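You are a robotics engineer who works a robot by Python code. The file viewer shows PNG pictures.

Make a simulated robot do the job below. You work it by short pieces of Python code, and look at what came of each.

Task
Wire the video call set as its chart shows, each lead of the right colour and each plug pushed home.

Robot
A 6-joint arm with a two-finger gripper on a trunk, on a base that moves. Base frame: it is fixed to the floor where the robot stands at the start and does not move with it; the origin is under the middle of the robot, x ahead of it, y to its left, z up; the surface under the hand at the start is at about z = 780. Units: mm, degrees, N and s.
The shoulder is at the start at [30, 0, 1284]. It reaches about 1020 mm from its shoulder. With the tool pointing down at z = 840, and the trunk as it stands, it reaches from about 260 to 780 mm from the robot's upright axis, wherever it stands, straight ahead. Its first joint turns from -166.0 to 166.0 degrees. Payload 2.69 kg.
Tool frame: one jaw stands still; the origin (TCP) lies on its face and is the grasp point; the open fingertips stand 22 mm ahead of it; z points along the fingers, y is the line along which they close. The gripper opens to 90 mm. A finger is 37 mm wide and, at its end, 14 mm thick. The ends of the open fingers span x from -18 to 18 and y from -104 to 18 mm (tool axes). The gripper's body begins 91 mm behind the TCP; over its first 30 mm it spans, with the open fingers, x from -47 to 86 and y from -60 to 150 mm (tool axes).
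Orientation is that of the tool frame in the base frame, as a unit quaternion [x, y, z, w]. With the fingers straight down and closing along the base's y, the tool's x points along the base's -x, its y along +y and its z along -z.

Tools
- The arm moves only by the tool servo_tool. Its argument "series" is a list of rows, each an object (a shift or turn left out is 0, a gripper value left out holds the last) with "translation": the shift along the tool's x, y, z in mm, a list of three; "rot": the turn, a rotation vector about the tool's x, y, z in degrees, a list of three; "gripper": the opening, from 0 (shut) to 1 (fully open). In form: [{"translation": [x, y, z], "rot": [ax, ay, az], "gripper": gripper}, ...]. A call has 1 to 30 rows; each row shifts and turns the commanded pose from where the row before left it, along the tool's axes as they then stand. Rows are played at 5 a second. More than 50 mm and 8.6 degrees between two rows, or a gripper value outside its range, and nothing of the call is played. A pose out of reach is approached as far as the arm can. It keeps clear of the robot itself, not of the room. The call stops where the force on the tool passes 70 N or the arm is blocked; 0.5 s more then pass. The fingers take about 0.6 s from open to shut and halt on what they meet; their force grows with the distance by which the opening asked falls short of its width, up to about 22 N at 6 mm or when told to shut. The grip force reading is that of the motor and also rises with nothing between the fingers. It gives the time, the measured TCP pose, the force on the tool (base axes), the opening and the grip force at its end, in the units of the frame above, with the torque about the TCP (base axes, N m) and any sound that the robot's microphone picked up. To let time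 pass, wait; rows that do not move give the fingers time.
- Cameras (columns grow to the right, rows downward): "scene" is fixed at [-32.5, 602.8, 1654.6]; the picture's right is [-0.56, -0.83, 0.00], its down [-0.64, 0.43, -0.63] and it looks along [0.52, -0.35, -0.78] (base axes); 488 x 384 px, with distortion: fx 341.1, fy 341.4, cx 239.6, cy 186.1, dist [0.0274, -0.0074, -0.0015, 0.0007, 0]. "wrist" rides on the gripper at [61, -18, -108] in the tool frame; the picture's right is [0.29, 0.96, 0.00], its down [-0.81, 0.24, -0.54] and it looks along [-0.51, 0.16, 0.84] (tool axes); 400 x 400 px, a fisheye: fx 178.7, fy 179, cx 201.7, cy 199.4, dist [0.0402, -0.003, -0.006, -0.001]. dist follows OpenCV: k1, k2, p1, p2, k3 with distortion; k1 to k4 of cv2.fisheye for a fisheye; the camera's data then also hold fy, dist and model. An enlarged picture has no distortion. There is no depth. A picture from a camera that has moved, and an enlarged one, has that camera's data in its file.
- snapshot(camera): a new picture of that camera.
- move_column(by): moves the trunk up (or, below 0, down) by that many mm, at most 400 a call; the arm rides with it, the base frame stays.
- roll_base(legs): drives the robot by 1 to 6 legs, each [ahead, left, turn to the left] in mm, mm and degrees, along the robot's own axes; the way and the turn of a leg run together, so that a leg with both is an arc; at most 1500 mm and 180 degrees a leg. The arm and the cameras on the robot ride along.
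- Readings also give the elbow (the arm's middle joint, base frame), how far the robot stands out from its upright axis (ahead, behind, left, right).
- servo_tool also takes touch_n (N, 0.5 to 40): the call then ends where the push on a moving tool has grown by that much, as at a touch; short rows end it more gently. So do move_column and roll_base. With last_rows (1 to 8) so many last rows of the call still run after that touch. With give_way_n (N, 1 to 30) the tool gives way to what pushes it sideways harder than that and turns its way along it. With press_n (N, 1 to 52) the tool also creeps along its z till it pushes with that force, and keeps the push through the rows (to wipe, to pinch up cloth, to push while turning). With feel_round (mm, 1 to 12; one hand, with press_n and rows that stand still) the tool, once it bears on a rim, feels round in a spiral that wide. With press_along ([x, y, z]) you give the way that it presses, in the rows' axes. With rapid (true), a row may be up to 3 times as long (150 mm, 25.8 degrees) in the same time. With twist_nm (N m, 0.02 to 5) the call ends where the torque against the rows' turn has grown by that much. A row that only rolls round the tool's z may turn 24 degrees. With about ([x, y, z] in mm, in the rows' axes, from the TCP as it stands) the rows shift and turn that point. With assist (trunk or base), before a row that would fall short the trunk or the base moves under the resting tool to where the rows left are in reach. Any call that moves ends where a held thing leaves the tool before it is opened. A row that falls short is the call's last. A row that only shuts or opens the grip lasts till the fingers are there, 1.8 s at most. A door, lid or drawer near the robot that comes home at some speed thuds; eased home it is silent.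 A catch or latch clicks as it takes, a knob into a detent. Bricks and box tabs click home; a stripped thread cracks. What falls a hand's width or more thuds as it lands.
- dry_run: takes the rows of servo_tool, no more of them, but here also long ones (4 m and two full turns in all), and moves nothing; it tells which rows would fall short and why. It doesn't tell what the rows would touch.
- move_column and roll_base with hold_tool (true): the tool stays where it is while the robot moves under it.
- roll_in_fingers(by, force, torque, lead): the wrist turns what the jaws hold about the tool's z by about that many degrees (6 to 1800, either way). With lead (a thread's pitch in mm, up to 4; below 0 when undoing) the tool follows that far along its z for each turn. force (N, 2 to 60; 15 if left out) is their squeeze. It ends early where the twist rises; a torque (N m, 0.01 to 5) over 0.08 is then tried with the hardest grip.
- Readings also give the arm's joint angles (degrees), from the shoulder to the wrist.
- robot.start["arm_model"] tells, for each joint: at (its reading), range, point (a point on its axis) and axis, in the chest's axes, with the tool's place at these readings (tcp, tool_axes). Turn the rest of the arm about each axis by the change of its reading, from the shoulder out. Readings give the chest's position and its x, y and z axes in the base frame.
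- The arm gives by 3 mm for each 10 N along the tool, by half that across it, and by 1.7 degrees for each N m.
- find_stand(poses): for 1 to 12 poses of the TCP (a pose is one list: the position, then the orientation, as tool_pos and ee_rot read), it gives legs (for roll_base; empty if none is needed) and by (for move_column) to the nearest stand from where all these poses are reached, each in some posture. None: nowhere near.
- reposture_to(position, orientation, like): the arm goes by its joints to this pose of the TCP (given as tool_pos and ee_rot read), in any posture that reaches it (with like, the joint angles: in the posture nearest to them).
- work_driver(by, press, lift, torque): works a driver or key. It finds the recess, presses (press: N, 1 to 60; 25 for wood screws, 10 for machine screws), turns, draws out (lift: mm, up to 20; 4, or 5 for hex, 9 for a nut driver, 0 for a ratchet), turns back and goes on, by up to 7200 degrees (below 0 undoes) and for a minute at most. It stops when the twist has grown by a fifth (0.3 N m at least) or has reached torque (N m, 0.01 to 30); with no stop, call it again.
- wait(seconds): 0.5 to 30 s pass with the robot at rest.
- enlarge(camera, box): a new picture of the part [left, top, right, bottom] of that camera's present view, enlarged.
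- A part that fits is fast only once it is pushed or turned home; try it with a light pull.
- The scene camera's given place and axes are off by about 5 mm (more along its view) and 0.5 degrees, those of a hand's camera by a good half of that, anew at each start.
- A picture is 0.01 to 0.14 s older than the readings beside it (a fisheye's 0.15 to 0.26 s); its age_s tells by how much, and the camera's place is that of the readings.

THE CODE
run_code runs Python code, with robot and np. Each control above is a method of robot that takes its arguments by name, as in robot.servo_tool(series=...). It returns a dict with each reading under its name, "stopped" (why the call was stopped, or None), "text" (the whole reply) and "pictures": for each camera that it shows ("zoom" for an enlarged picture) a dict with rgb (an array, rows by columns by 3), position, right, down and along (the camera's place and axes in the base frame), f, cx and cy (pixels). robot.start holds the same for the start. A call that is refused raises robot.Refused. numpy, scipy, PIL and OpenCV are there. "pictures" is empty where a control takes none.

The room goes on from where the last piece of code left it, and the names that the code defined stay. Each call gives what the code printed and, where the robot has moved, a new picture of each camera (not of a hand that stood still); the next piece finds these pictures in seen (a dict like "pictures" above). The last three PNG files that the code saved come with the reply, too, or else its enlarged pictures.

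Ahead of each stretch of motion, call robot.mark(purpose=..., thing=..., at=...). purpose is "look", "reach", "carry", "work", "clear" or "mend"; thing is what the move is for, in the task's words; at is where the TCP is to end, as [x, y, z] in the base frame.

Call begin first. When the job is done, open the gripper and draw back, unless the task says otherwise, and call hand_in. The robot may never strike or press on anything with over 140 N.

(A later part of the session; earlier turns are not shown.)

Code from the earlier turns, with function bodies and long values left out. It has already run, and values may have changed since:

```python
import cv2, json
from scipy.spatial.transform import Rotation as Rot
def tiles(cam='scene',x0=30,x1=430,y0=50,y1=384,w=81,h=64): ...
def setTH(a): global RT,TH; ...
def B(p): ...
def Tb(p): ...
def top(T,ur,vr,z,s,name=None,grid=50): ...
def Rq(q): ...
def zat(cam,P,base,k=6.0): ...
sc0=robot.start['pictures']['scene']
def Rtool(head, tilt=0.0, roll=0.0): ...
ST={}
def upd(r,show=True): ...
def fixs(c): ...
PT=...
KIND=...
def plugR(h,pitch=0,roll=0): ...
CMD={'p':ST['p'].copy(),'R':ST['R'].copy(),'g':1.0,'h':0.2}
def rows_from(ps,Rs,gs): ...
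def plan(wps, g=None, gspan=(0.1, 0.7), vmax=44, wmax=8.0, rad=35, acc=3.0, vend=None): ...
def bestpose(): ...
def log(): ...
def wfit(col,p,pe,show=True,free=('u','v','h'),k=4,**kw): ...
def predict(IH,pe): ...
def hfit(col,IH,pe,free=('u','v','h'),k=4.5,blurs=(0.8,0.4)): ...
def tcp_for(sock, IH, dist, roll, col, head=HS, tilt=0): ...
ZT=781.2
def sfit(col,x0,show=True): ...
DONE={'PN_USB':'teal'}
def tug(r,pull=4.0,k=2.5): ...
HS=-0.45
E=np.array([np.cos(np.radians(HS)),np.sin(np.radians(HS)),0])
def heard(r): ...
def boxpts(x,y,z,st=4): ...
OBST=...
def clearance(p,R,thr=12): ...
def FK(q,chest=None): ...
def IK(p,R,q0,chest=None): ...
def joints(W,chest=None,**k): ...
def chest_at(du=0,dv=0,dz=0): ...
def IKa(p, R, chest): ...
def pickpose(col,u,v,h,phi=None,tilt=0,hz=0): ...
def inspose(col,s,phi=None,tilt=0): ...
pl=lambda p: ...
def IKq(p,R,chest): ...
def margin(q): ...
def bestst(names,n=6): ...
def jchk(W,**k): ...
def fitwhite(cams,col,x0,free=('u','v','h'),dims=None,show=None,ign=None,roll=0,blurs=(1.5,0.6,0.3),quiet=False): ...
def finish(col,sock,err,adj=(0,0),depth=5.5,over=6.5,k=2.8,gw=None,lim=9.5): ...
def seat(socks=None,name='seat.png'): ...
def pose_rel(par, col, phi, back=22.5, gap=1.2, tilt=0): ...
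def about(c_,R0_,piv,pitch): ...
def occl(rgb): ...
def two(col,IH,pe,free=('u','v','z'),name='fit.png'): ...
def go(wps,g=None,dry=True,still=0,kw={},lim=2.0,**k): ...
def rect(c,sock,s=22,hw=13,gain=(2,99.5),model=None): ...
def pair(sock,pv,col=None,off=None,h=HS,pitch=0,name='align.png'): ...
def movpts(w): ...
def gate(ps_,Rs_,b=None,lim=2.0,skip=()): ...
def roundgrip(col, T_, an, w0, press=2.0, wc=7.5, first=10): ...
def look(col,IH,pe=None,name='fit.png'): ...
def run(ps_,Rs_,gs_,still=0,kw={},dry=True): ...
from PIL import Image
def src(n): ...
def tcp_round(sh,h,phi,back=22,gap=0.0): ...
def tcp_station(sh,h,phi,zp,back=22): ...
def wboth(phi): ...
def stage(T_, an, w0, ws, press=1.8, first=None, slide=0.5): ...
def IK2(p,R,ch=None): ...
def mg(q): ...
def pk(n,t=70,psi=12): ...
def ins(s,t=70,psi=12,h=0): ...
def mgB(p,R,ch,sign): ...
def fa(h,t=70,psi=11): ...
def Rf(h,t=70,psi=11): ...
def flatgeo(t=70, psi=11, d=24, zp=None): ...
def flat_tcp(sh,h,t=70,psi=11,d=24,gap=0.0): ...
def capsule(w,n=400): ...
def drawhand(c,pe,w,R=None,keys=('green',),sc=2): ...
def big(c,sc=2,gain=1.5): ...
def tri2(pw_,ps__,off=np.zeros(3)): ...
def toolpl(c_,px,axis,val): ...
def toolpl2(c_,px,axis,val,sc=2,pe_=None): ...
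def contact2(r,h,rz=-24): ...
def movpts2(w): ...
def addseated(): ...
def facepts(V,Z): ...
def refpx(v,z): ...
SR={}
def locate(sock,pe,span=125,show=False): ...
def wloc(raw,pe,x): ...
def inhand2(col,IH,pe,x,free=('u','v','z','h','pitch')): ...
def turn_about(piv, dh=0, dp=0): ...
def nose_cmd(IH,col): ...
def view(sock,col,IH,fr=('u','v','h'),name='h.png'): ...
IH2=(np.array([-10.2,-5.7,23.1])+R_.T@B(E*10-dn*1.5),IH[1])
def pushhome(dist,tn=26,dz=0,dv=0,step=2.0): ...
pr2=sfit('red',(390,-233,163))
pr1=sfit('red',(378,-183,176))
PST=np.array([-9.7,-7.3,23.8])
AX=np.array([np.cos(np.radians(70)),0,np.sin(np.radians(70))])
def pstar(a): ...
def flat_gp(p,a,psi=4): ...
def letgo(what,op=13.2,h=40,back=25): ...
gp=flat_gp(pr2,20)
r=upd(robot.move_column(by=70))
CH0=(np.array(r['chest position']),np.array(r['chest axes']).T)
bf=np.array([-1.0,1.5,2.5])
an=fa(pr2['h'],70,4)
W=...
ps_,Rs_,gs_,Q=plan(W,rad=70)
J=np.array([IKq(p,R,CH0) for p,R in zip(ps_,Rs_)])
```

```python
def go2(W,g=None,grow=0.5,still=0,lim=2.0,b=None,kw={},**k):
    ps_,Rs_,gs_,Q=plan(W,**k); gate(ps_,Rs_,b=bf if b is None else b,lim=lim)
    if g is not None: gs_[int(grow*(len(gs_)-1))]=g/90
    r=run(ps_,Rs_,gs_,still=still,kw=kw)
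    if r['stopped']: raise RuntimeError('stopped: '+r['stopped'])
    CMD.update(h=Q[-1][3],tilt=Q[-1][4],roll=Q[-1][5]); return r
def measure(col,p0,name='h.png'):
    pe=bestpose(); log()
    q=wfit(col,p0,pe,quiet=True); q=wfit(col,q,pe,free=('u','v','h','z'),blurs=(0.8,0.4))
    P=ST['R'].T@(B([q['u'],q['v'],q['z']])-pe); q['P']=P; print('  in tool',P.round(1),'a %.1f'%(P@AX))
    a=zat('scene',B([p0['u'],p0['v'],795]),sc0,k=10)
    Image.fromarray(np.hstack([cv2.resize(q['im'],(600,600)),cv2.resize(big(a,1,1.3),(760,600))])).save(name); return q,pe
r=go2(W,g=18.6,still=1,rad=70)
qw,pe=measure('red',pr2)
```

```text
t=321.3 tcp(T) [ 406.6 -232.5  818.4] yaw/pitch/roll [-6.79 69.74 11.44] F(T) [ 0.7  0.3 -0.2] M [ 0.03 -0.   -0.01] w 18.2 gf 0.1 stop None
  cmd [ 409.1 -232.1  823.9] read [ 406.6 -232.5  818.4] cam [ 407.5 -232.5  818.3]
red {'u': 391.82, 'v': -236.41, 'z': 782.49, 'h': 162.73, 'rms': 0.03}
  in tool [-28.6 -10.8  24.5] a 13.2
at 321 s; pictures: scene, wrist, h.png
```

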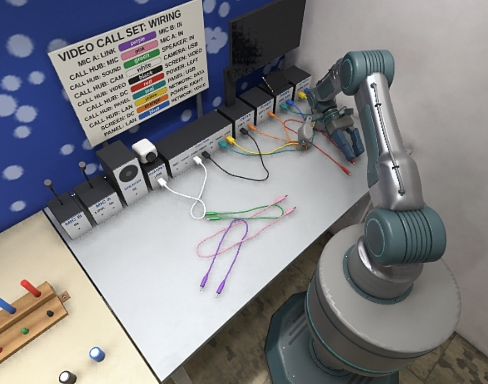

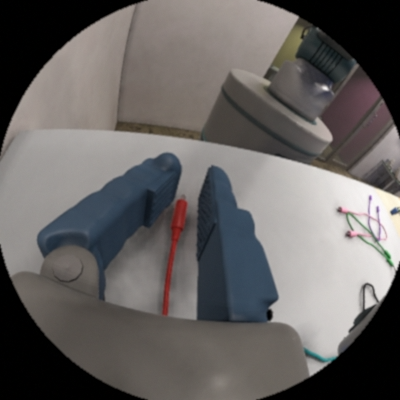

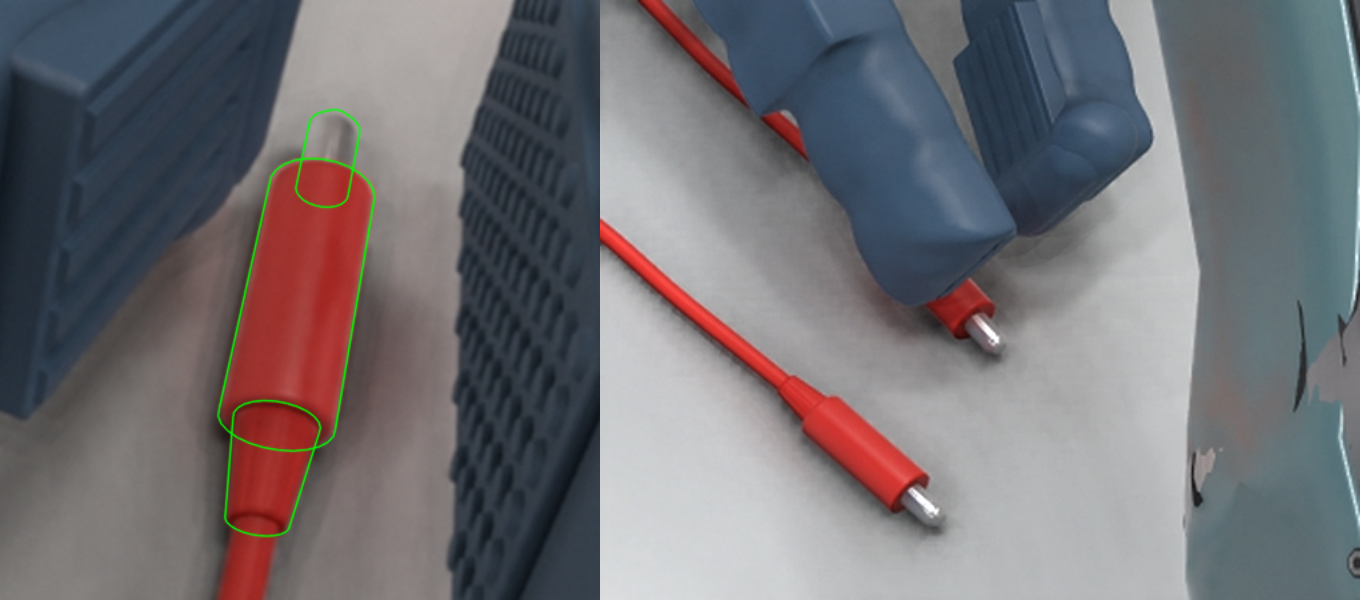

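```python
def flatgrip(col,q,a,h,press=1.6,ask=7.0,dh=0,w0=18.2):
    R_=CMD['R']; c=Tb(CMD['p']); mv=Tb(R_@(q['P']-pstar(a))); print('  move',mv.round(1)); T_=c+mv
    R2=RT@Rot.from_euler('z',dh,degrees=True).as_matrix()@RT.T@R_
    if dh: sh=T_+Tb(R_@pstar(a)); T_=sh-Tb(R2@pstar(a))
    H=-mv[2]; hs=[min(H-1,max(13.5,H-4.5)),9,4.5,1.5,-0.3,-press]
    ps_=[B(T_+[0,0,z_]) for z_ in hs]; ps_[0]=B(np.r_[(c+0.8*(T_-c))[:2],T_[2]+hs[0]])
    r=run(ps_,[R2]*len(hs),[None]*4+[14/90,None],still=2,kw=dict(touch_n=14),dry=False); CMD['h']+=dh; contact2(r,h)
    if r['stopped']: return r,False
    for i in range(2):
        fz=r['mean force'][2]
        if fz>=3: break
        r=run([CMD['p']+[0,0,-(5.5-fz)*0.3]],[CMD['R']],[None],still=2,dry=False); contact2(r,h)
    fz=r['mean force'][2]
    if not 2.5<fz<11: return r,False
    ST['zc']=Tb(CMD['p'])[2]+fz*0.3
    r=upd(robot.servo_tool(series=[{'gripper':ask/90},{},{}])); CMD['g']=ask/90
    return r,(r['width']>7.5 and r['finger_force']>5)
def held(col,P0,dyaw=0,name='h.png',free=('u','v','h'),psi=4):
    # plug in the hand, from the wrist camera; its height in the tool is taken from P0
    pe=bestpose(); IH=(np.array(P0),Rf(0,70,psi).T@plugR(dyaw)); p=predict(IH,pe)
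    q=hfit(col,IH,pe,free=free); P=ST['R'].T@(B([q['u'],q['v'],q['z']])-pe); Rp=ST['R'].T@plugR(q['h'],q['pitch'],q['roll'])
    print('  in tool',P.round(1),'a %.1f'%(P@AX),'yaw in hand %.1f'%(q['h']-p['h']+dyaw))
    a=zat('scene',B([p['u'],p['v'],p['z']]),sc0,k=10)
    Image.fromarray(np.hstack([cv2.resize(q['im'],(600,600)),cv2.resize(big(a,1,1.3),(760,600))])).save(name); return (P,Rp)
r,ok=flatgrip('red',qw,19.6,162.5); print(ok)
IH=held('red',pstar(19.6)+[0,1.7,0])
```

```text
move [  5.4  -4.  -18.1]
t=323.4 tcp(T) [ 412.8 -239.4  802.4] yaw/pitch/roll [-7.2  69.59 11.28] F(T) [-0.1 -1.5  0.7] M [0.03 0.04 0.01] w 13.5 gf 0.1 stop stopped in row 8: the force on the tool changed by as much as was asked; the commanded pose now lies on the row's line, as far along as the tool got
!! STOPPED
  F fwd/left/up [-1.2 -4.7 13.4] M [-14. -43.  10.] contact fwd 5.2 left 7.4
False
red {'u': 389.13, 'v': -237.78, 'h': 164.35, 'rms': 0.08}
  predicted {'u': 392.13, 'v': -237.22, 'z': 783.65, 'h': 162.21, 'pitch': 0.05, 'roll': 0.09}
  in tool [-8.5 -7.  26.8] a 22.3 yaw in hand 2.1
at 324 s; pictures: scene, wrist, h.png
```

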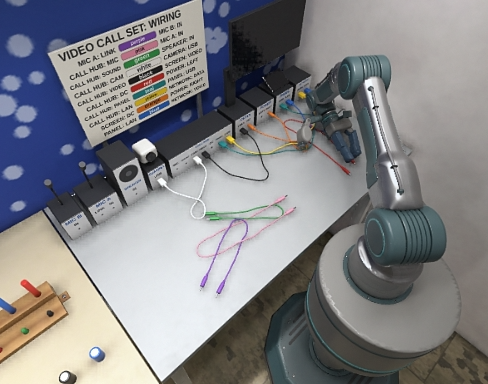

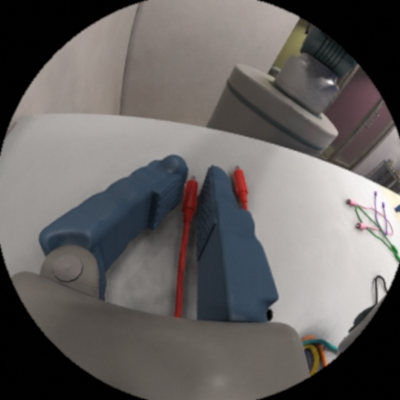

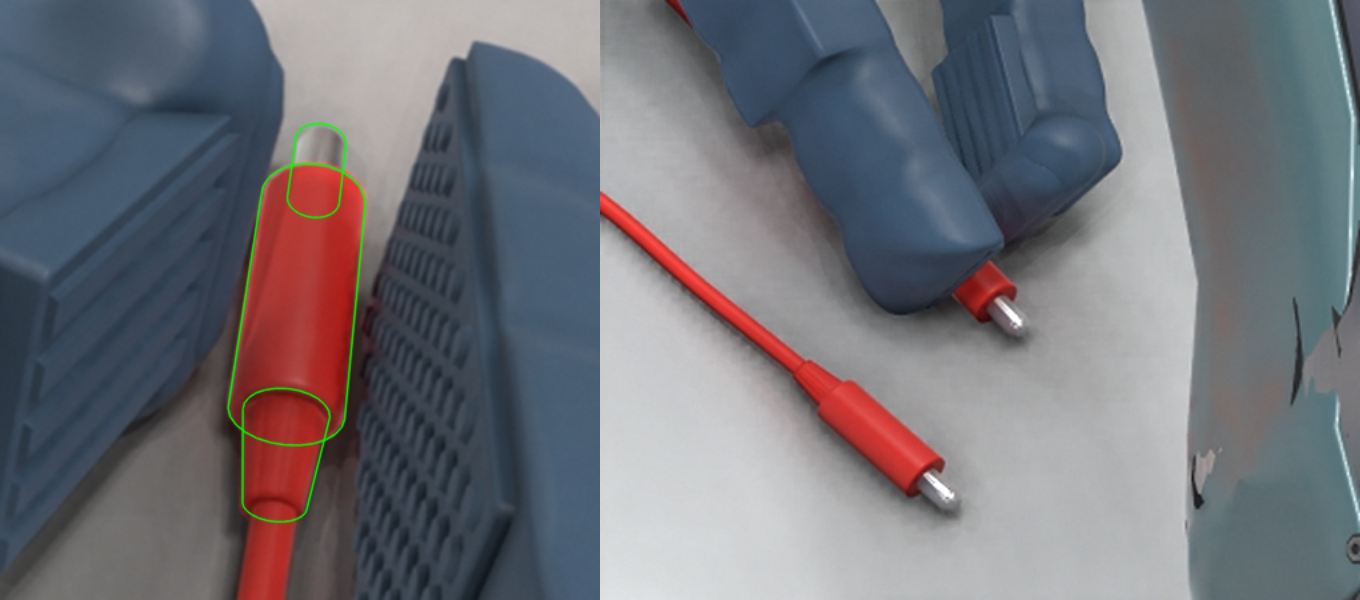

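```python
qw2,pe=measure('red',predict(IH,bestpose()))
print((Tb(CMD['R']@(qw2['P']-pstar(19.6)))).round(1))
```

```text
cmd [ 414.4 -238.6  806.6] read [ 412.8 -239.4  802.4] cam [ 411.3 -238.2  800.1]
red {'u': 391.28, 'v': -238.91, 'z': 786.56, 'h': 164.45, 'rms': 0.05}
  in tool [-6.6 -7.4 23.4] a 19.8
[-0.3 -0.3  3. ]
at 324 s; pictures: h.png
```

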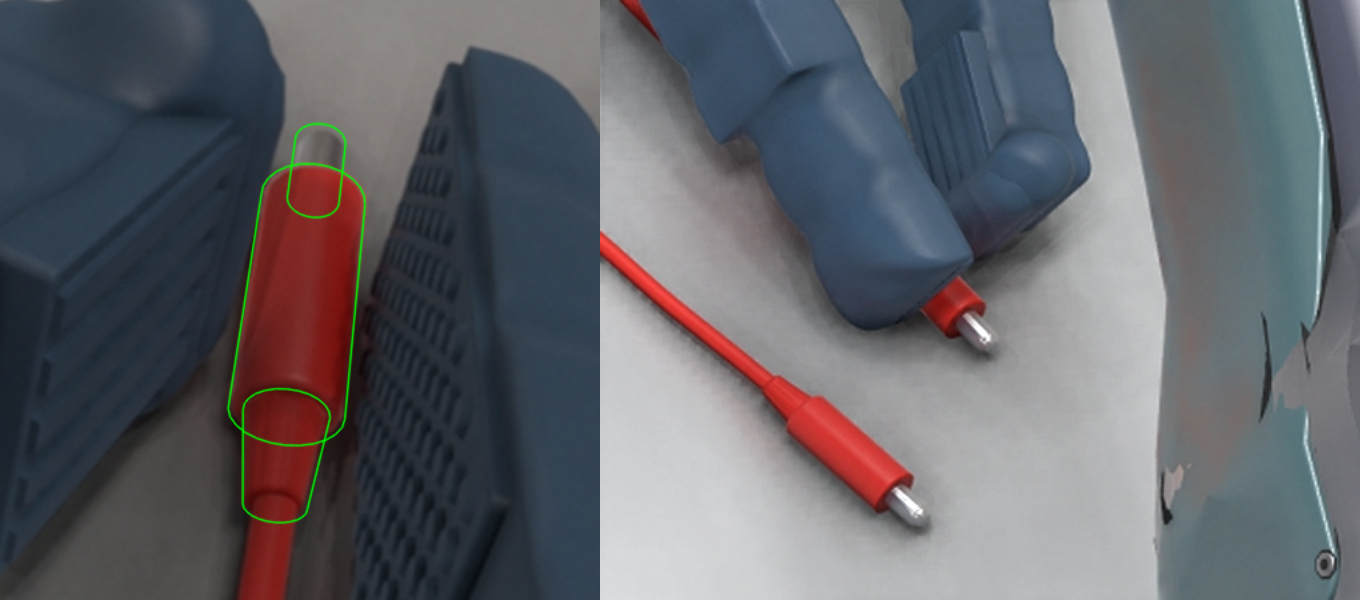

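```python
h_=np.radians(163); ef=np.array([np.cos(h_),np.sin(h_),0]); c=Tb(CMD['p'])
r=run([B(c+ef*2.0),B(c+ef*2.0+[0,0,-1.3])],[CMD['R']]*2,[None]*2,still=2,dry=False); contact2(r,163)
if r['mean force'][2]<2.5:
    r=run([CMD['p']+[0,0,-1.1]],[CMD['R']],[None],still=2,dry=False); contact2(r,163)
ST['zc']=Tb(CMD['p'])[2]+r['mean force'][2]*0.3
r=upd(robot.servo_tool(series=[{'gripper':7.0/90},{},{}])); CMD['g']=7.0/90
IH=held('red',pstar(19.6)+[0,1.7,0])
```

```text
t=324.8 tcp(T) [ 411.9 -238.1  802.4] yaw/pitch/roll [-7.15 69.75 11.33] F(T) [ 1.4 -0.7  4.8] M [-0.03  0.03 -0.02] w 13.5 gf 0.0 stop None
  F fwd/left/up [-2.1 -0.3  3.9] M [ 34. -25. -20.] contact fwd 19.7 left 10.4
t=325.8 tcp(T) [ 411.7 -238.2  802.5] yaw/pitch/roll [-7.46 69.35 10.94] F(T) [ 1.2 -0.3  3.8] M [-0.01  0.02  0.01] w 9.0 gf 11.7 stop None
red {'u': 390.74, 'v': -235.02, 'h': 163.19, 'rms': 0.09}
  predicted {'u': 392.1, 'v': -236.49, 'z': 784.07, 'h': 162.27, 'pitch': 0.31, 'roll': 0.16}
  in tool [-9.  -4.6 26. ] a 21.3 yaw in hand 0.9
at 326 s; pictures: scene, wrist, h.png
```

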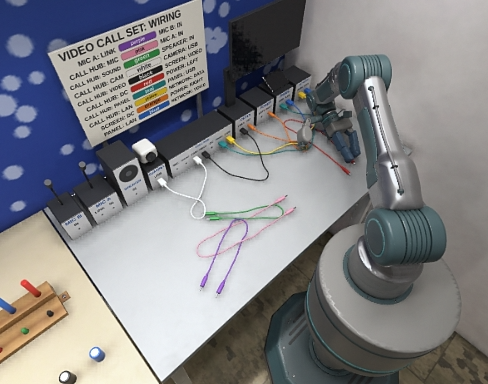

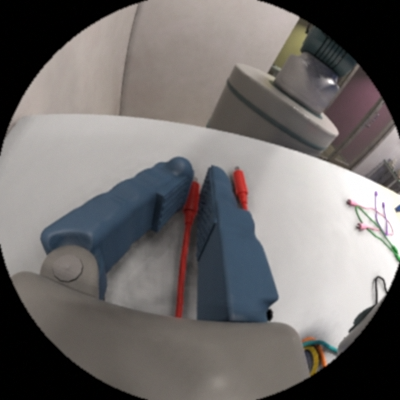

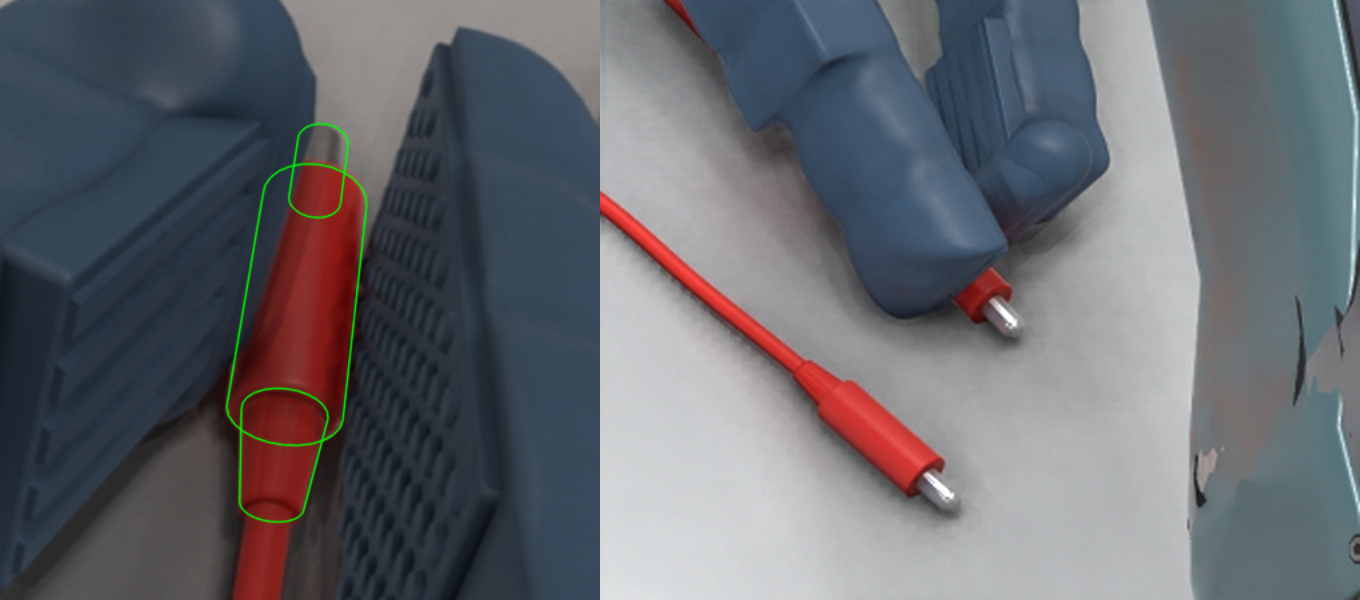

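```python
bi=np.array([-2.0,1.5,2.5])
def prepose(sock,IH,col,psi,dist=4.5,dh=-2.0,b=None):
    return tcp_for(sock,IH,dist,-psi,col,head=HS+dh-180,tilt=-70)+(bi if b is None else np.array(b)),fa(HS+dh,70,psi)
pre,an=prepose('P_LEFT',IH,'red',2); print(pre.round(1))
robot.mark(purpose='carry',thing='red plug 1 to POWER LEFT',at=[float(x) for x in B(pre-bi)])
c=Tb(CMD['p'])
W=[(c+[0,0,28],CMD['h'],CMD['tilt'],CMD['roll']),(np.array([445,-160,868]),*fa(122,68,4)),(np.array([545,-115,872]),*fa(62,68,4)),(pre+[-50,8,22],*fa(10,70,2)),(pre+[-8,0,0],*an),(pre,*an)]
jchk(W,rad=50,wmax=7.5)
r=go2(W,g=3.7,grow=0.05,still=2,rad=50,wmax=7.5,b=bi-[0,0,1])
q3,pe,xl=view('P_LEFT','red',IH)
```

```text
[ 715.9 -152.1  836. ]
rows 26 min [ 30.  41.  75. -18.  57. -17.] max [ 50.  64. 123. 149. 112.  22.] step [ 4.  2.  4. 12.  4.  4.]
t=331.7 tcp(T) [ 713.2 -151.3  830.7] yaw/pitch/roll [-176.73   69.97    5.76] F(T) [-0.8 -0.3 -0.2] M [-0.01  0.    0.  ] w 9.0 gf 11.8 stop None
  cmd [ 715.9 -152.1  836. ] read [ 713.2 -151.3  830.7] cam [ 714.  -151.6  830.3]
  located by 26 patches; shift [ 2.64 -0.93  2.5 ] rot [-0.16 -0.02 -0.07] rms 0.36 [838, 860]
red {'u': 737.41, 'v': -148.69, 'h': -0.17, 'rms': 0.07}
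   from [ 737.75 -149.58  815.66] nose [ 747.41 -148.72  815.68]
    socket-nose [ 6.46 -1.99  0.38]
at 332 s; pictures: scene, wrist, h.png
```

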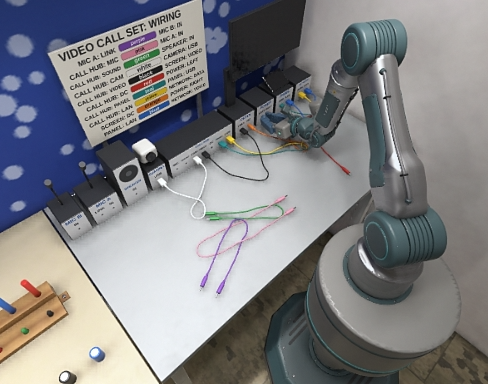

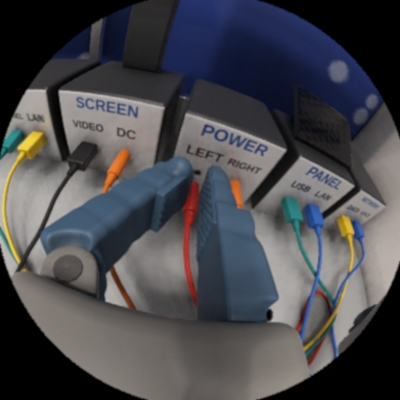

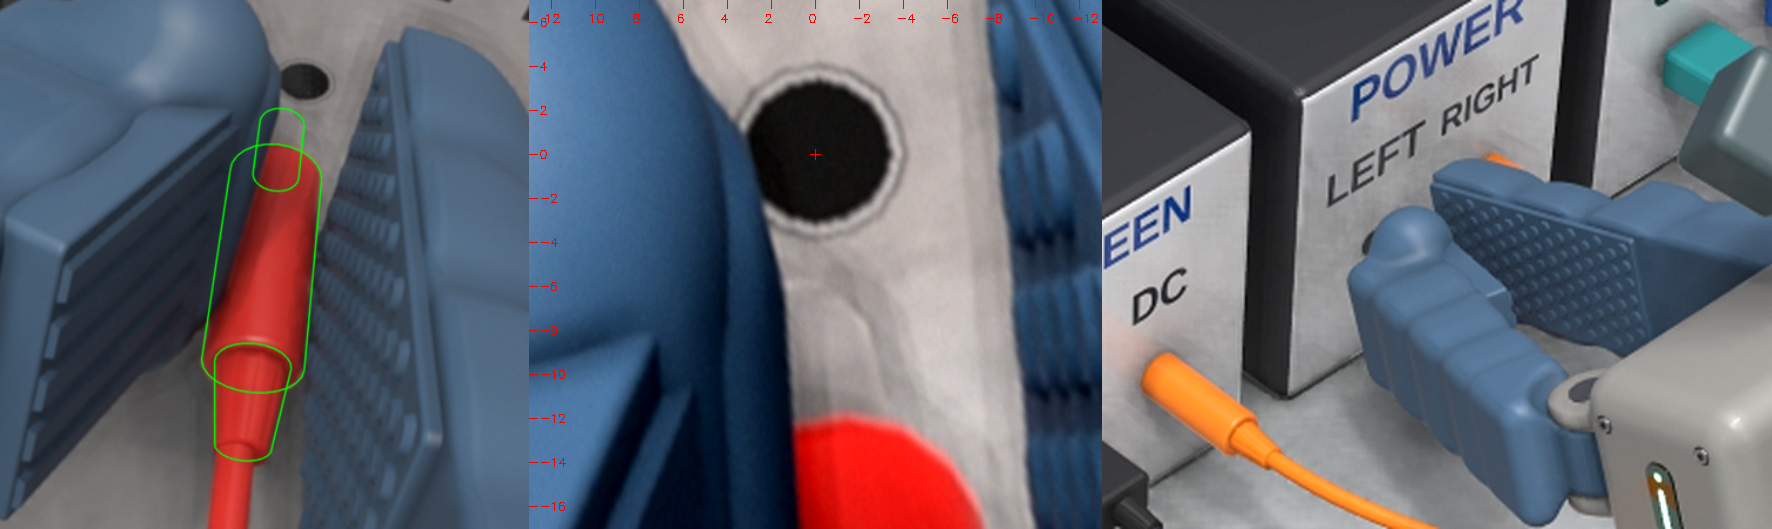

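```python
print(CMD['g']*90)
def a_now(q,pe,xl): return float((ST['R'].T@(B([q['u'],q['v'],q['z']])-pe-xl[:3]))@AX)
def slidein(col,sock,q,IH,depth,dh=0,dp=0,adj=(0,0),tn=11,ask=None):
    err=SR[sock]-q['nose']; c1,R1=turn_about(nose_cmd(IH,col),dh,dp); c1=c1+[0,err[1]+adj[0],err[2]+adj[1]]; d=err[0]
    robot.mark(purpose='work',thing='%s plug into %s'%(col,sock),at=[float(x) for x in B(c1-bi+E*(d+depth))])
    ss=[x for x in np.arange(d-1.5,0.0,-3.0)[::-1]] or [max(0,d-1.5)]
    ss+=list(np.linspace(ss[-1],d+depth+3.0,int(np.ceil((d+depth+3.0-ss[-1])/1.9))+1)[1:])
    r=run([B(c1+E*s) for s in ss],[R1]*len(ss),[None if ask is None else ask/90]+[None]*(len(ss)-1),still=2,kw=dict(touch_n=tn),dry=False); CMD['h']+=dh; CMD['tilt']+=dp
    print('  F',Tb(r.get('mean force') or r['wrist_force']).round(1),heard(r)); return r
def regrip(r,slide,down=1.5,op=13.2,ask=2.0):
    f=max(0,-Tb(r['wrist_force'] if r['stopped'] else r['mean force'])[0]); rl=f/3.0
    c=Tb(CMD['p'])-E*rl; R_=CMD['R']; ty=Tb(R_[:,1]); dn=np.cross(ty,E); dn*=np.sign(-dn[2])
    ps_=[B(c),B(c+ty*0.4),B(c-E*slide*0.15+ty*0.5),B(c-E*slide*0.65+ty*0.5+dn*down*0.5),B(c-E*slide+ty*0.2+dn*down),B(c-E*slide+dn*down)]
    return run(ps_,[R_]*6,[None,op/90,None,None,None,ask/90],still=2,dry=False),R_.T@B(E*slide-dn*down)
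def seatflat(col,sock,r,q,pe,xl,IH,down=1.5):
    a=a_now(q,pe,xl); P=ST['R'].T@(B([q['u'],q['v'],q['z']])-pe-xl[:3]); print('  a %.1f'%a)
    r,sh=regrip(r,28.2-a,down); IH2=(P+sh,IH[1])
    q,pe,xl=view(sock,col,IH2); dep=-(SR[sock]-q['nose'])[0]; F=Tb(r['mean force']); print('  depth %.1f a %.1f F'%(dep,a_now(q,pe,xl)),F.round(1))
    if dep<3.5 or r['width']<6 or abs(q['h']-HS)>5: return r,IH2,False
    r=pushhome(PT[KIND[col]]['tl']-dep+8.0+F[0]/2.7,dz=float(np.clip(F[2]/5,-0.6,0.6)),dv=float(np.clip(F[1]/6,-0.6,0.6)))
    ok=bool(heard(r))
    if ok: r=tug(r,k=2.2,pull=4.5)
    view(sock,col,IH2); return r,IH2,ok
IH=(ST['R'].T@(B([q3['u'],q3['v'],q3['z']])-pe-xl[:3]),ST['R'].T@plugR(q3['h'],q3['pitch'],q3['roll'])); print(IH[0].round(1),IH[0]@AX)
r=slidein('red','P_LEFT',q3,IH,7.0,adj=(0.2,0))
q3,pe,xl=view('P_LEFT','red',IH); dep=-(SR['P_LEFT']-q3['nose'])[0]
if dep>4.5: r,IH2,ok=seatflat('red','P_LEFT',r,q3,pe,xl,IH,down=2.5); print(ok)
```

```text
3.7
[-9.  -5.  25.6] 21.006317640488366
t=334.4 tcp(T) [ 725.2 -153.6  830.7] yaw/pitch/roll [-176.65   69.71    5.92] F(T) [-1.4 -1.   1.7] M [-0.02 -0.01 -0.05] w 9.0 gf 11.7 stop stopped in row 11: the force on the tool changed by as much as was asked; the commanded pose now lies on the row's line, as far along as the tool got
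!! STOPPED
  F [-10.4  -2.4   2.6] []
  cmd [ 726.8 -152.8  834.9] read [ 725.2 -153.6  830.7] cam [ 727.4 -153.1  831. ]
  located by 22 patches; shift [ 3.13 -0.07  2.99] rot [-0.16  0.   -0.07] rms 0.32 [838, 860]
red {'u': 749.88, 'v': -150.59, 'h': -2.79, 'rms': 0.07}
   from [ 750.48 -150.25  816.45] nose [ 759.87 -151.08  816.42]
    socket-nose [-5.99  0.36 -0.36]
  a 20.4
t=336.6 tcp(T) [ 717.3 -153.5  828.3] yaw/pitch/roll [-177.19   69.73    5.55] F(T) [ 1.4 -2.3  1.2] M [-0.01 -0.07 -0.06] w 9.0 gf 14.9 stop None
  cmd [ 718.6 -152.9  832.4] read [ 717.3 -153.5  828.3] cam [ 719.2 -154.   827.8]
  located by 25 patches; shift [ 3.36 -0.01  3.1 ] rot [-0.23 -0.02 -0.  ] rms 0.36 [838, 860]
red {'u': 749.16, 'v': -150.42, 'h': -1.24, 'rms': 0.04}
   from [ 749.94 -151.42  816.44] nose [ 759.16 -150.64  816.41]
    socket-nose [-5.28 -0.07 -0.35]
  depth 5.3 a 27.4 F [ 0.7 -2.1  0.8]
t=338.6 tcp(T) [ 723.  -153.2  829. ] yaw/pitch/roll [-177.49   69.01    5.25] F(T) [-19.1  -3.2   2.7] M [-0.05  0.21  0.01] w 9.0 gf 14.6 stop None heard: snap
  F [-19.1  -3.4   3. ] ['heard: snap']
t=339.7 tcp(T) [ 722.6 -152.9  828.8] yaw/pitch/roll [-177.07   69.56    5.75] F(T) [ 4.8 -1.9 -0.4] M [-0.03  0.01 -0.08] w 9.0 gf 14.9 stop None
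  pull [ 4.2 -2.7  0.1] back 10.7
  cmd [ 720.8 -153.2  832.6] read [ 722.6 -152.9  828.8] cam [ 723.3 -152.9  828.3]
  located by 23 patches; shift [ 2.86 -0.95  2.35] rot [-0.16  0.01 -0.05] rms 0.35 [838, 860]
red {'u': 753.84, 'v': -150.71, 'h': -1.98, 'rms': 0.04}
   from [ 754.01 -151.51  816.  ] nose [ 763.83 -151.06  815.95]
    socket-nose [-9.96  0.34  0.11]
True
at 340 s; pictures: scene, wrist, h.png
```

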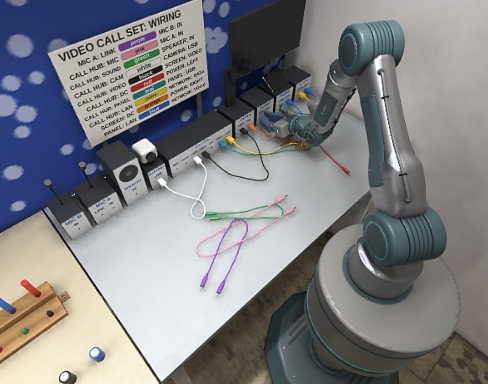

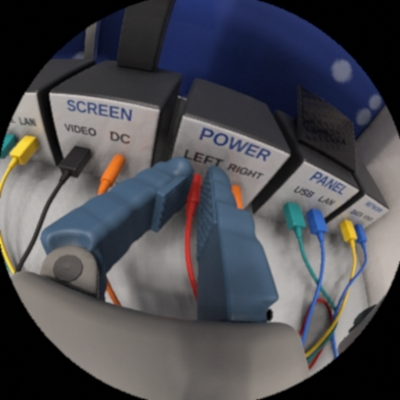

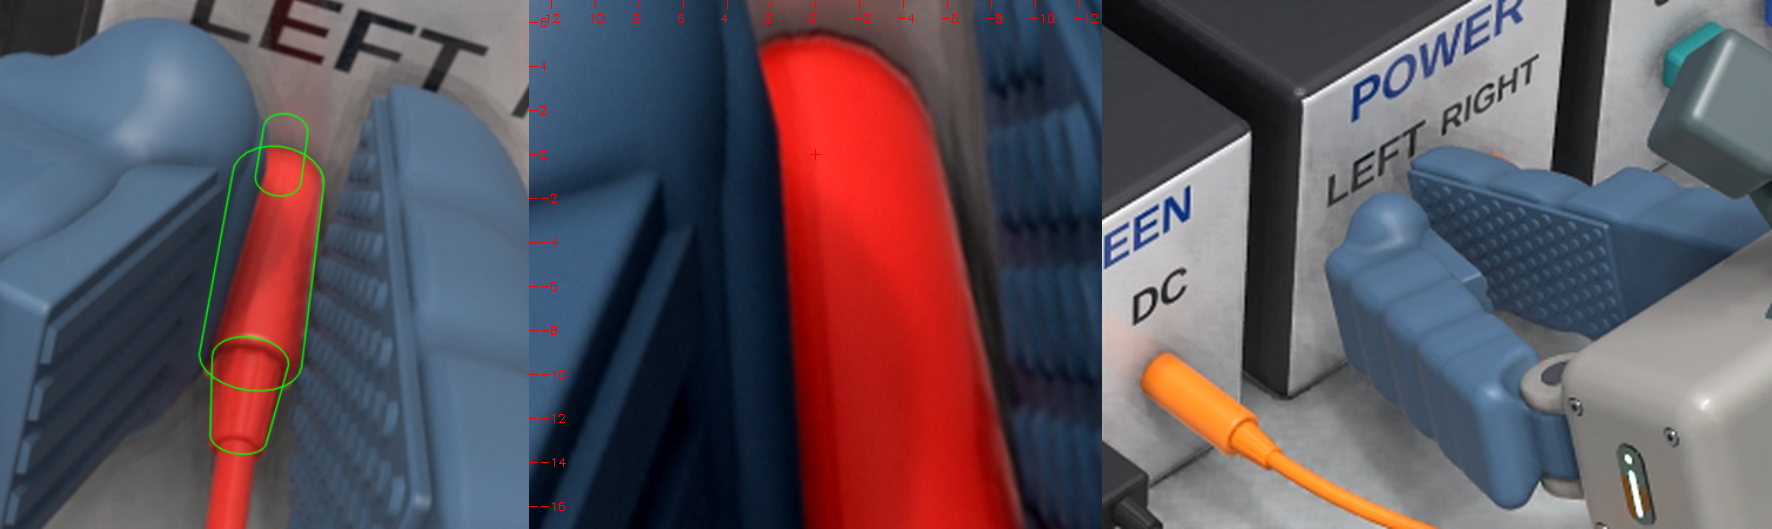

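```python
DONE['P_LEFT']='red'; addseated()
r=letgo('red plug in POWER LEFT',h=70,back=45)
pr1=sfit('red',(369,-181,170))
gp=flat_gp(pr1,20)
for dv in (90,105,120):
    ch=chest_at(0,dv,0); print('dv',dv,mgB(B(gp),Rf(pr1['h'],70,4),ch,0)[1].round(0),mgB(*ins('H_DC',70,-16,-3),ch,1)[1].round(0),mgB(*ins('H_PANEL',70,-16,-3),ch,1)[1].round(0))
TT=[fixs(z_) for z_ in tiles('scene',150,430,60,330)]
im=top(TT,(260,800),(-420,200),784,2.0,'top.png')
```

```text
t=341.4 tcp(T) [ 675.1 -154.2  900.1] yaw/pitch/roll [-177.26   69.58    5.48] F(T) [ 0.3  0.7 -0.8] M [-0.05 -0.    0.02] w 13.2 gf 0.0 stop None
red {'u': 368.86, 'v': -180.61, 'h': 170.1, 'rms': 0.07}
dv 90 [ 38.  64.  78. -26. 105. -21.] [ 14.  45. 125. 162.  61.  20.] [ 19.  45. 123. 157.  61.  22.]
dv 105 [ 40.  65.  75. -27. 106. -22.] [ 16.  45. 125. 160.  61.  21.] [ 21.  46. 123. 155.  60.  22.]
dv 120 [ 41.  66.  73. -28. 107. -24.] [ 18.  45. 124. 158.  61.  21.] [ 23.  46. 122. 153.  60.  23.]
at 341 s; pictures: scene, wrist, top.png
```

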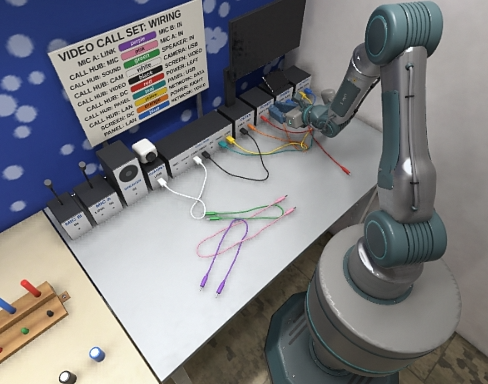

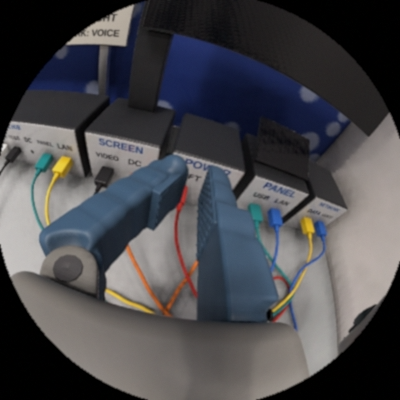

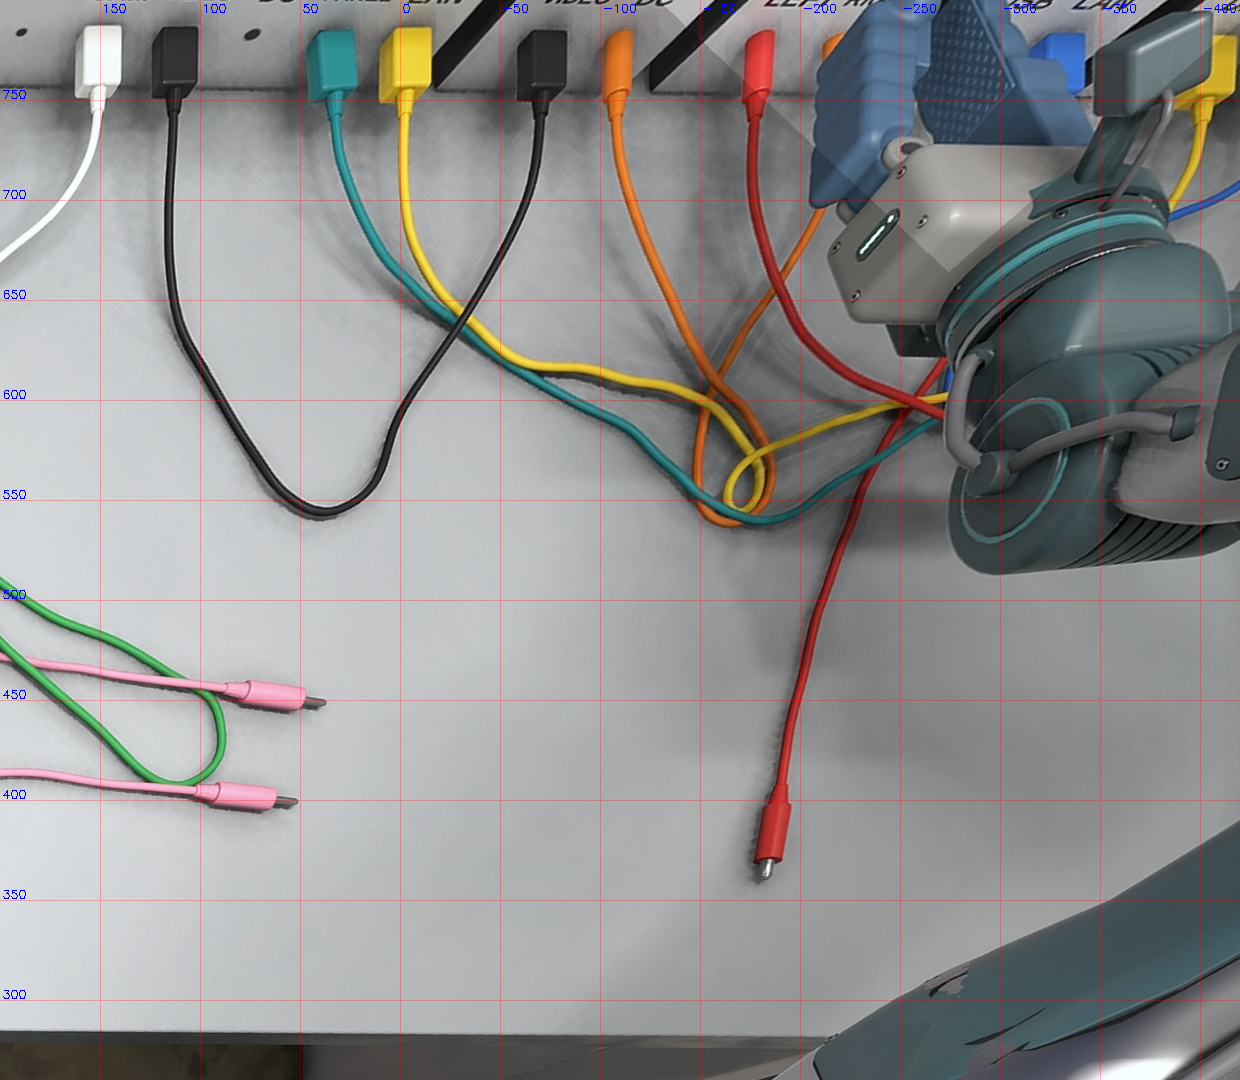

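```python
def ride(legs):
    global CH0
    old=CH0; r=upd(robot.roll_base(legs=legs)); CH0=(np.array(r['chest position']),np.array(r['chest axes']).T)
    M=CH0[1]@old[1].T; CMD['p']=CH0[0]+M@(CMD['p']-old[0]); dy=np.degrees(np.arctan2(M[1,0],M[0,0])); Rz=Rot.from_euler('z',dy,degrees=True).as_matrix(); CMD['R']=Rz@CMD['R']; CMD['h']+=dy
    print('  base',Tb(np.r_[r['robot x, y, heading'][:2],0]).round(0),r['robot x, y, heading'][2],'cmd',Tb(CMD['p']).round(1)); return r
robot.mark(purpose='reach',thing='red plug 2',at=[float(x) for x in B(gp)])
r=ride([[0,120,0]])
an=fa(pr1['h'],70,4); bf=np.array([3.0,-1.5,1.5])
W=[(np.array([575,-50,905]),-138,-54,0),(np.array([440,-95,905]),-66,-52,-2),(gp+bf+[5,8,55],an[0]-6,-66,-4),(gp+bf+[0,0,17],*an)]
jchk(W,rad=70)
r=go2(W,g=18.6,still=1,rad=70)
qw,pe=measure('red',pr1)
```

```text
t=342.7 tcp(T) [675.6 -35.6 898.7] yaw/pitch/roll [-177.41   69.42    5.49] F(T) [-0.2 -0.6 -0.2] M [-0.   -0.02  0.  ] w 13.2 gf 0.0 stop None
  base [ 75. 206.   0.] 8.9 cmd [676.6 -34.7 900.1]
rows 25 min [ 34.  32.  73. -28.  52. -25.] max [ 52.  64. 127. 141. 111.  40.] step [ 4.  3.  4. 15.  5.  7.]
t=348.2 tcp(T) [ 391.1 -178.5  820.3] yaw/pitch/roll [ 1.21 69.92 12.02] F(T) [-0.3  0.5 -0.8] M [-0.02  0.02 -0.01] w 18.1 gf 0.0 stop None
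  cmd [ 392.6 -179.6  822.9] read [ 391.1 -178.5  820.3] cam [ 391.7 -179.8  819.8]
red {'u': 370.96, 'v': -182.93, 'z': 782.84, 'h': 169.84, 'rms': 0.04}
  in tool [-27.9 -10.   30.6] a 19.2
at 348 s; pictures: scene, wrist, h.png
```

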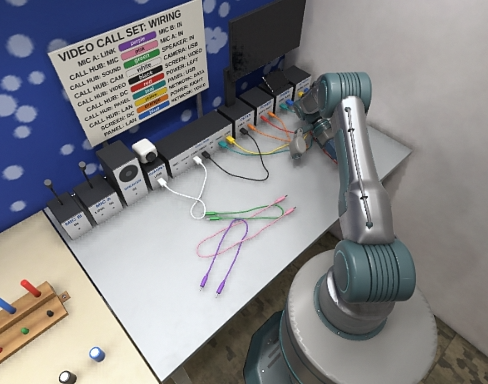

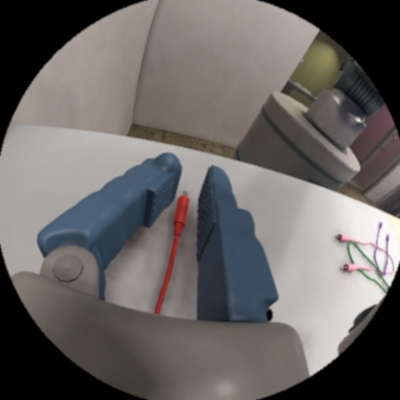

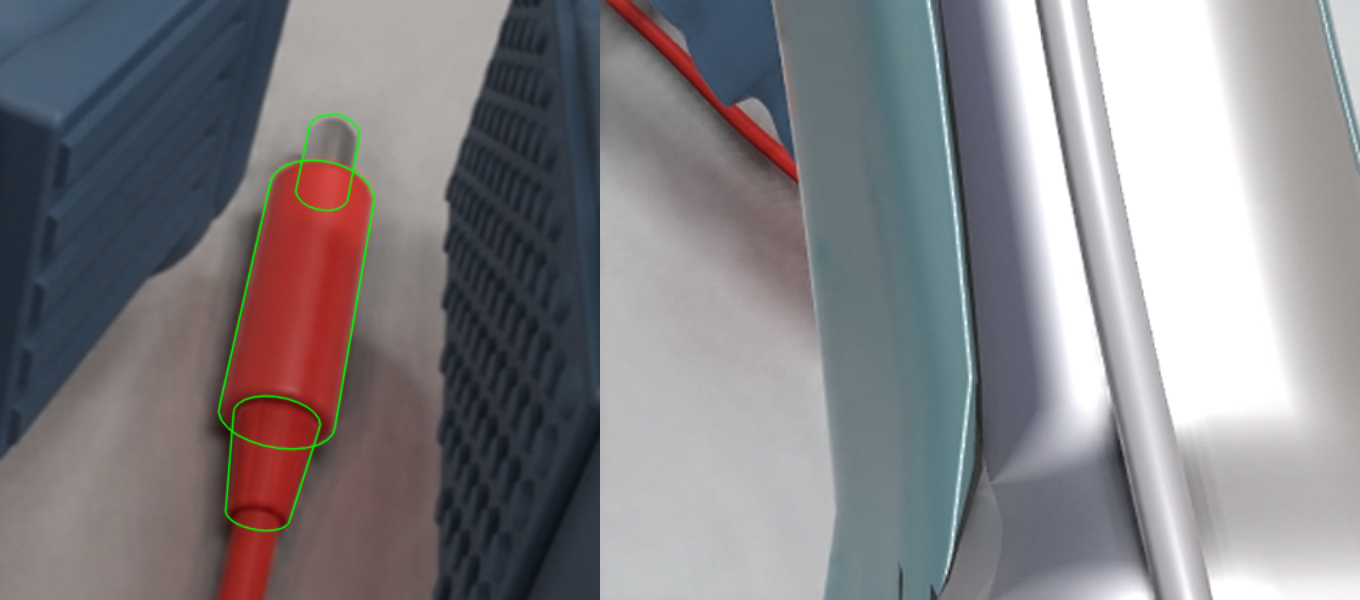

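```python
def flatgrip(col,q,a,h,pe,press=0.9,ask=7.0,dh=0,zt=801.5,yy=-0.5):
    R_=CMD['R']; c=Tb(CMD['p']); Ps=pstar(a)+[0,yy,0]; mv=Tb(R_@(q['P']-Ps)); hr=pe[2]-zt; print('  move',mv.round(1),'by reading %.1f'%hr)
    H=0.5*(-mv[2]+hr); T_=c+[mv[0],mv[1],-H]
    R2=RT@Rot.from_euler('z',dh,degrees=True).as_matrix()@RT.T@R_
    if dh: sh=T_+Tb(R_@Ps); T_=sh-Tb(R2@Ps)
    hs=[min(H-1,max(13.5,H-4.5)),9,4.5,1.5,-0.2,-press]
    ps_=[B(T_+[0,0,z_]) for z_ in hs]; ps_[0]=B(np.r_[(c+0.8*(T_-c))[:2],T_[2]+hs[0]])
    r=run(ps_,[R2]*len(hs),[None]*4+[14/90,None],still=2,kw=dict(touch_n=16),dry=False); CMD['h']+=dh; contact2(r,h)
    if r['stopped']: return r,False
    for i in range(3):
        fz=r['mean force'][2]
        if fz>=2.5: break
        r=run([CMD['p']+[0,0,-(4.8-fz)*0.3]],[CMD['R']],[None],still=2,dry=False); contact2(r,h)
    fz=r['mean force'][2]
    if not 2.4<fz<13: return r,False
    ST['zc']=Tb(CMD['p'])[2]+fz*0.3
    r=upd(robot.servo_tool(series=[{'gripper':ask/90},{},{}])); CMD['g']=ask/90
    return r,(r['width']>7.5 and r['finger_force']>5)
r,ok=flatgrip('red',qw,19.3,170,pe); print(ok)
IH=held('red',pstar(19.6)+[0,1.7,0]); log()
```

```text
move [ -0.1  -0.8 -19.6] by reading 18.6
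t=349.9 tcp(T) [ 391.1 -180.3  802.3] yaw/pitch/roll [ 1.26 70.01 12.06] F(T) [-0.3 -0.1 -0.1] M [ 0.01  0.04 -0.01] w 14.7 gf 0.1 stop None
  F fwd/left/up [-0.2 -0.2 -0.2] M [  1. -40. -10.] contact fwd -299.5 left -36.9
t=350.6 tcp(T) [ 390.9 -180.   802.2] yaw/pitch/roll [ 1.03 70.09 11.92] F(T) [-0.5 -0.   4.1] M [0.03 0.03 0.  ] w 14.7 gf 0.2 stop None
  F fwd/left/up [-0.2  0.4  3. ] M [-29. -31.   0.] contact fwd 11.8 left -13.3
t=351.6 tcp(T) [ 390.8 -180.   802.2] yaw/pitch/roll [ 1.87 70.03 12.92] F(T) [-0.6 -0.7  4.8] M [0.02 0.12 0.02] w 9.3 gf 13.3 stop None
True
red {'u': 371.94, 'v': -181.08, 'h': 171.56, 'rms': 0.12}
  predicted {'u': 370.47, 'v': -180.91, 'z': 783.83, 'h': 169.74, 'pitch': -0.49, 'roll': -0.38}
  in tool [-10.   -5.5  22.9] a 18.1 yaw in hand 1.8
  cmd [ 392.5 -180.4  801.5] read [ 390.8 -180.   802.2] cam [ 390.6 -180.4  800.4]
at 352 s; pictures: scene, wrist, h.png
```

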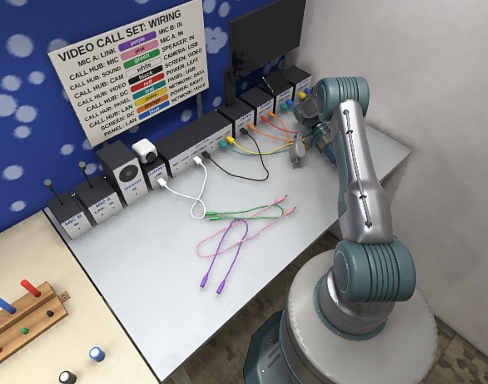

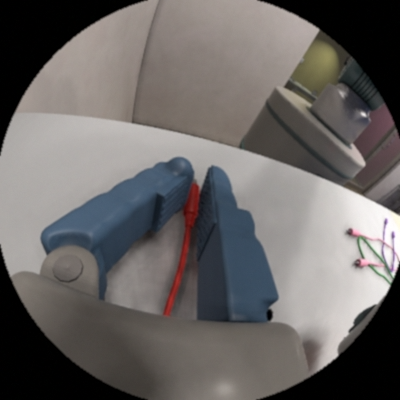

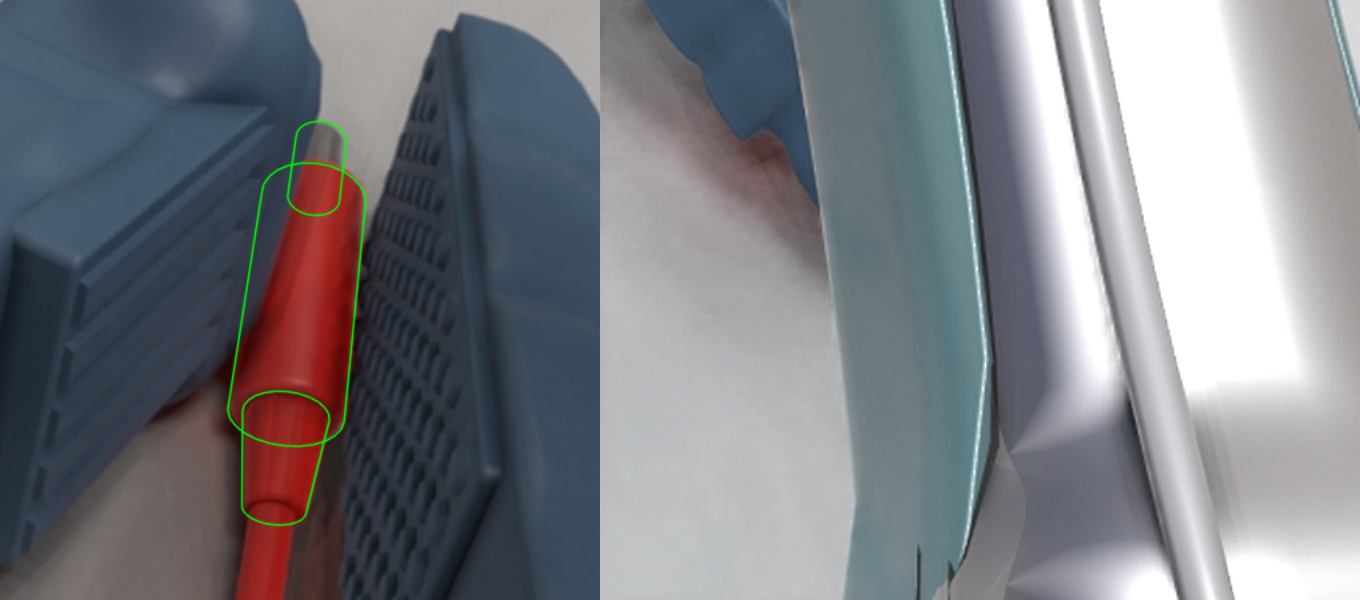

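```python
IH=(IH[0],Rf(0,70,4).T@plugR(2.0))
bi=np.array([-1.5,0.3,2.5])
pre,an=prepose('H_DC',IH,'red',-14.5,dist=5); print(pre.round(1),clearance(pre-bi+E*10,Rtool(*an),8))
robot.mark(purpose='carry',thing='red plug 2 to CALL HUB DC',at=[float(x) for x in B(pre-bi)])
c=Tb(CMD['p'])
W=[(c+[0,0,28],CMD['h'],CMD['tilt'],CMD['roll']),(np.array([440,-100,868]),*fa(122,68,4)),(np.array([555,5,872]),*fa(60,68,0)),(pre+[-50,-8,22],*fa(10,70,-10)),(pre+[-8,0,0],*an),(pre,*an)]
jchk(W,rad=50,wmax=7.5)
r=go2(W,still=2,rad=50,wmax=7.5,b=bi-[0,0,1],lim=1.0)
q3,pe,xl=view('H_DC','red',IH)
```

```text
[721.2  85.4 833.7] [('fixed', 'row2', -3.1), ('fixed', 'p_H_PANEL', 2.4), ('moving', 'row2', 6.6), ('moving', 'p_H_VIDEO', 0.4), ('moving', 'r_H_VIDEO', 5.4)]
rows 27 min [ 19.  39.  68. -28.  61. -24.] max [ 50.  65. 129. 157. 117.  27.] step [ 5.  2.  5. 13.  5.  5.]
   1 [ 393. -180.  813.  -10.  -70.   -4.] [('fixed', 'table', 2.6), ('moving', 'table', 3.5)]
   26 [ 713.   85.  835. -182.  -70.   14.] [('fixed', 'p_H_PANEL', 1.8), ('moving', 'r_H_VIDEO', 4.5)]
   27 [ 721.   85.  834. -182.  -70.   14.] [('fixed', 'p_H_PANEL', 1.8), ('moving', 'p_H_VIDEO', 4.6), ('moving', 'r_H_VIDEO', 2.6)]
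DRY: would fall short: row 5 (row 5: joint 5 at its end (1 is at the shoulder); short by 8.0 mm and 4.0 degrees; another posture of the arm reaches the last pose; with assist the robot looks for a place from which the rows are in reach)
Traceback (most recent call last):
  File "code216", line 9, in <module>
    r=go2(W,still=2,rad=50,wmax=7.5,b=bi-[0,0,1],lim=1.0)
  File "code207", line 5, in go2
    r=run(ps_,Rs_,gs_,still=still,kw=kw)
  File "code164", line 5, in run
    if 'every row is in reach' not in t: print('DRY:',t); raise RuntimeError('dry')
                                                          ^^^^^^^^^^^^^^^^^^^^^^^^^
RuntimeError: dry
at 352 s; pictures: scene, wrist
```

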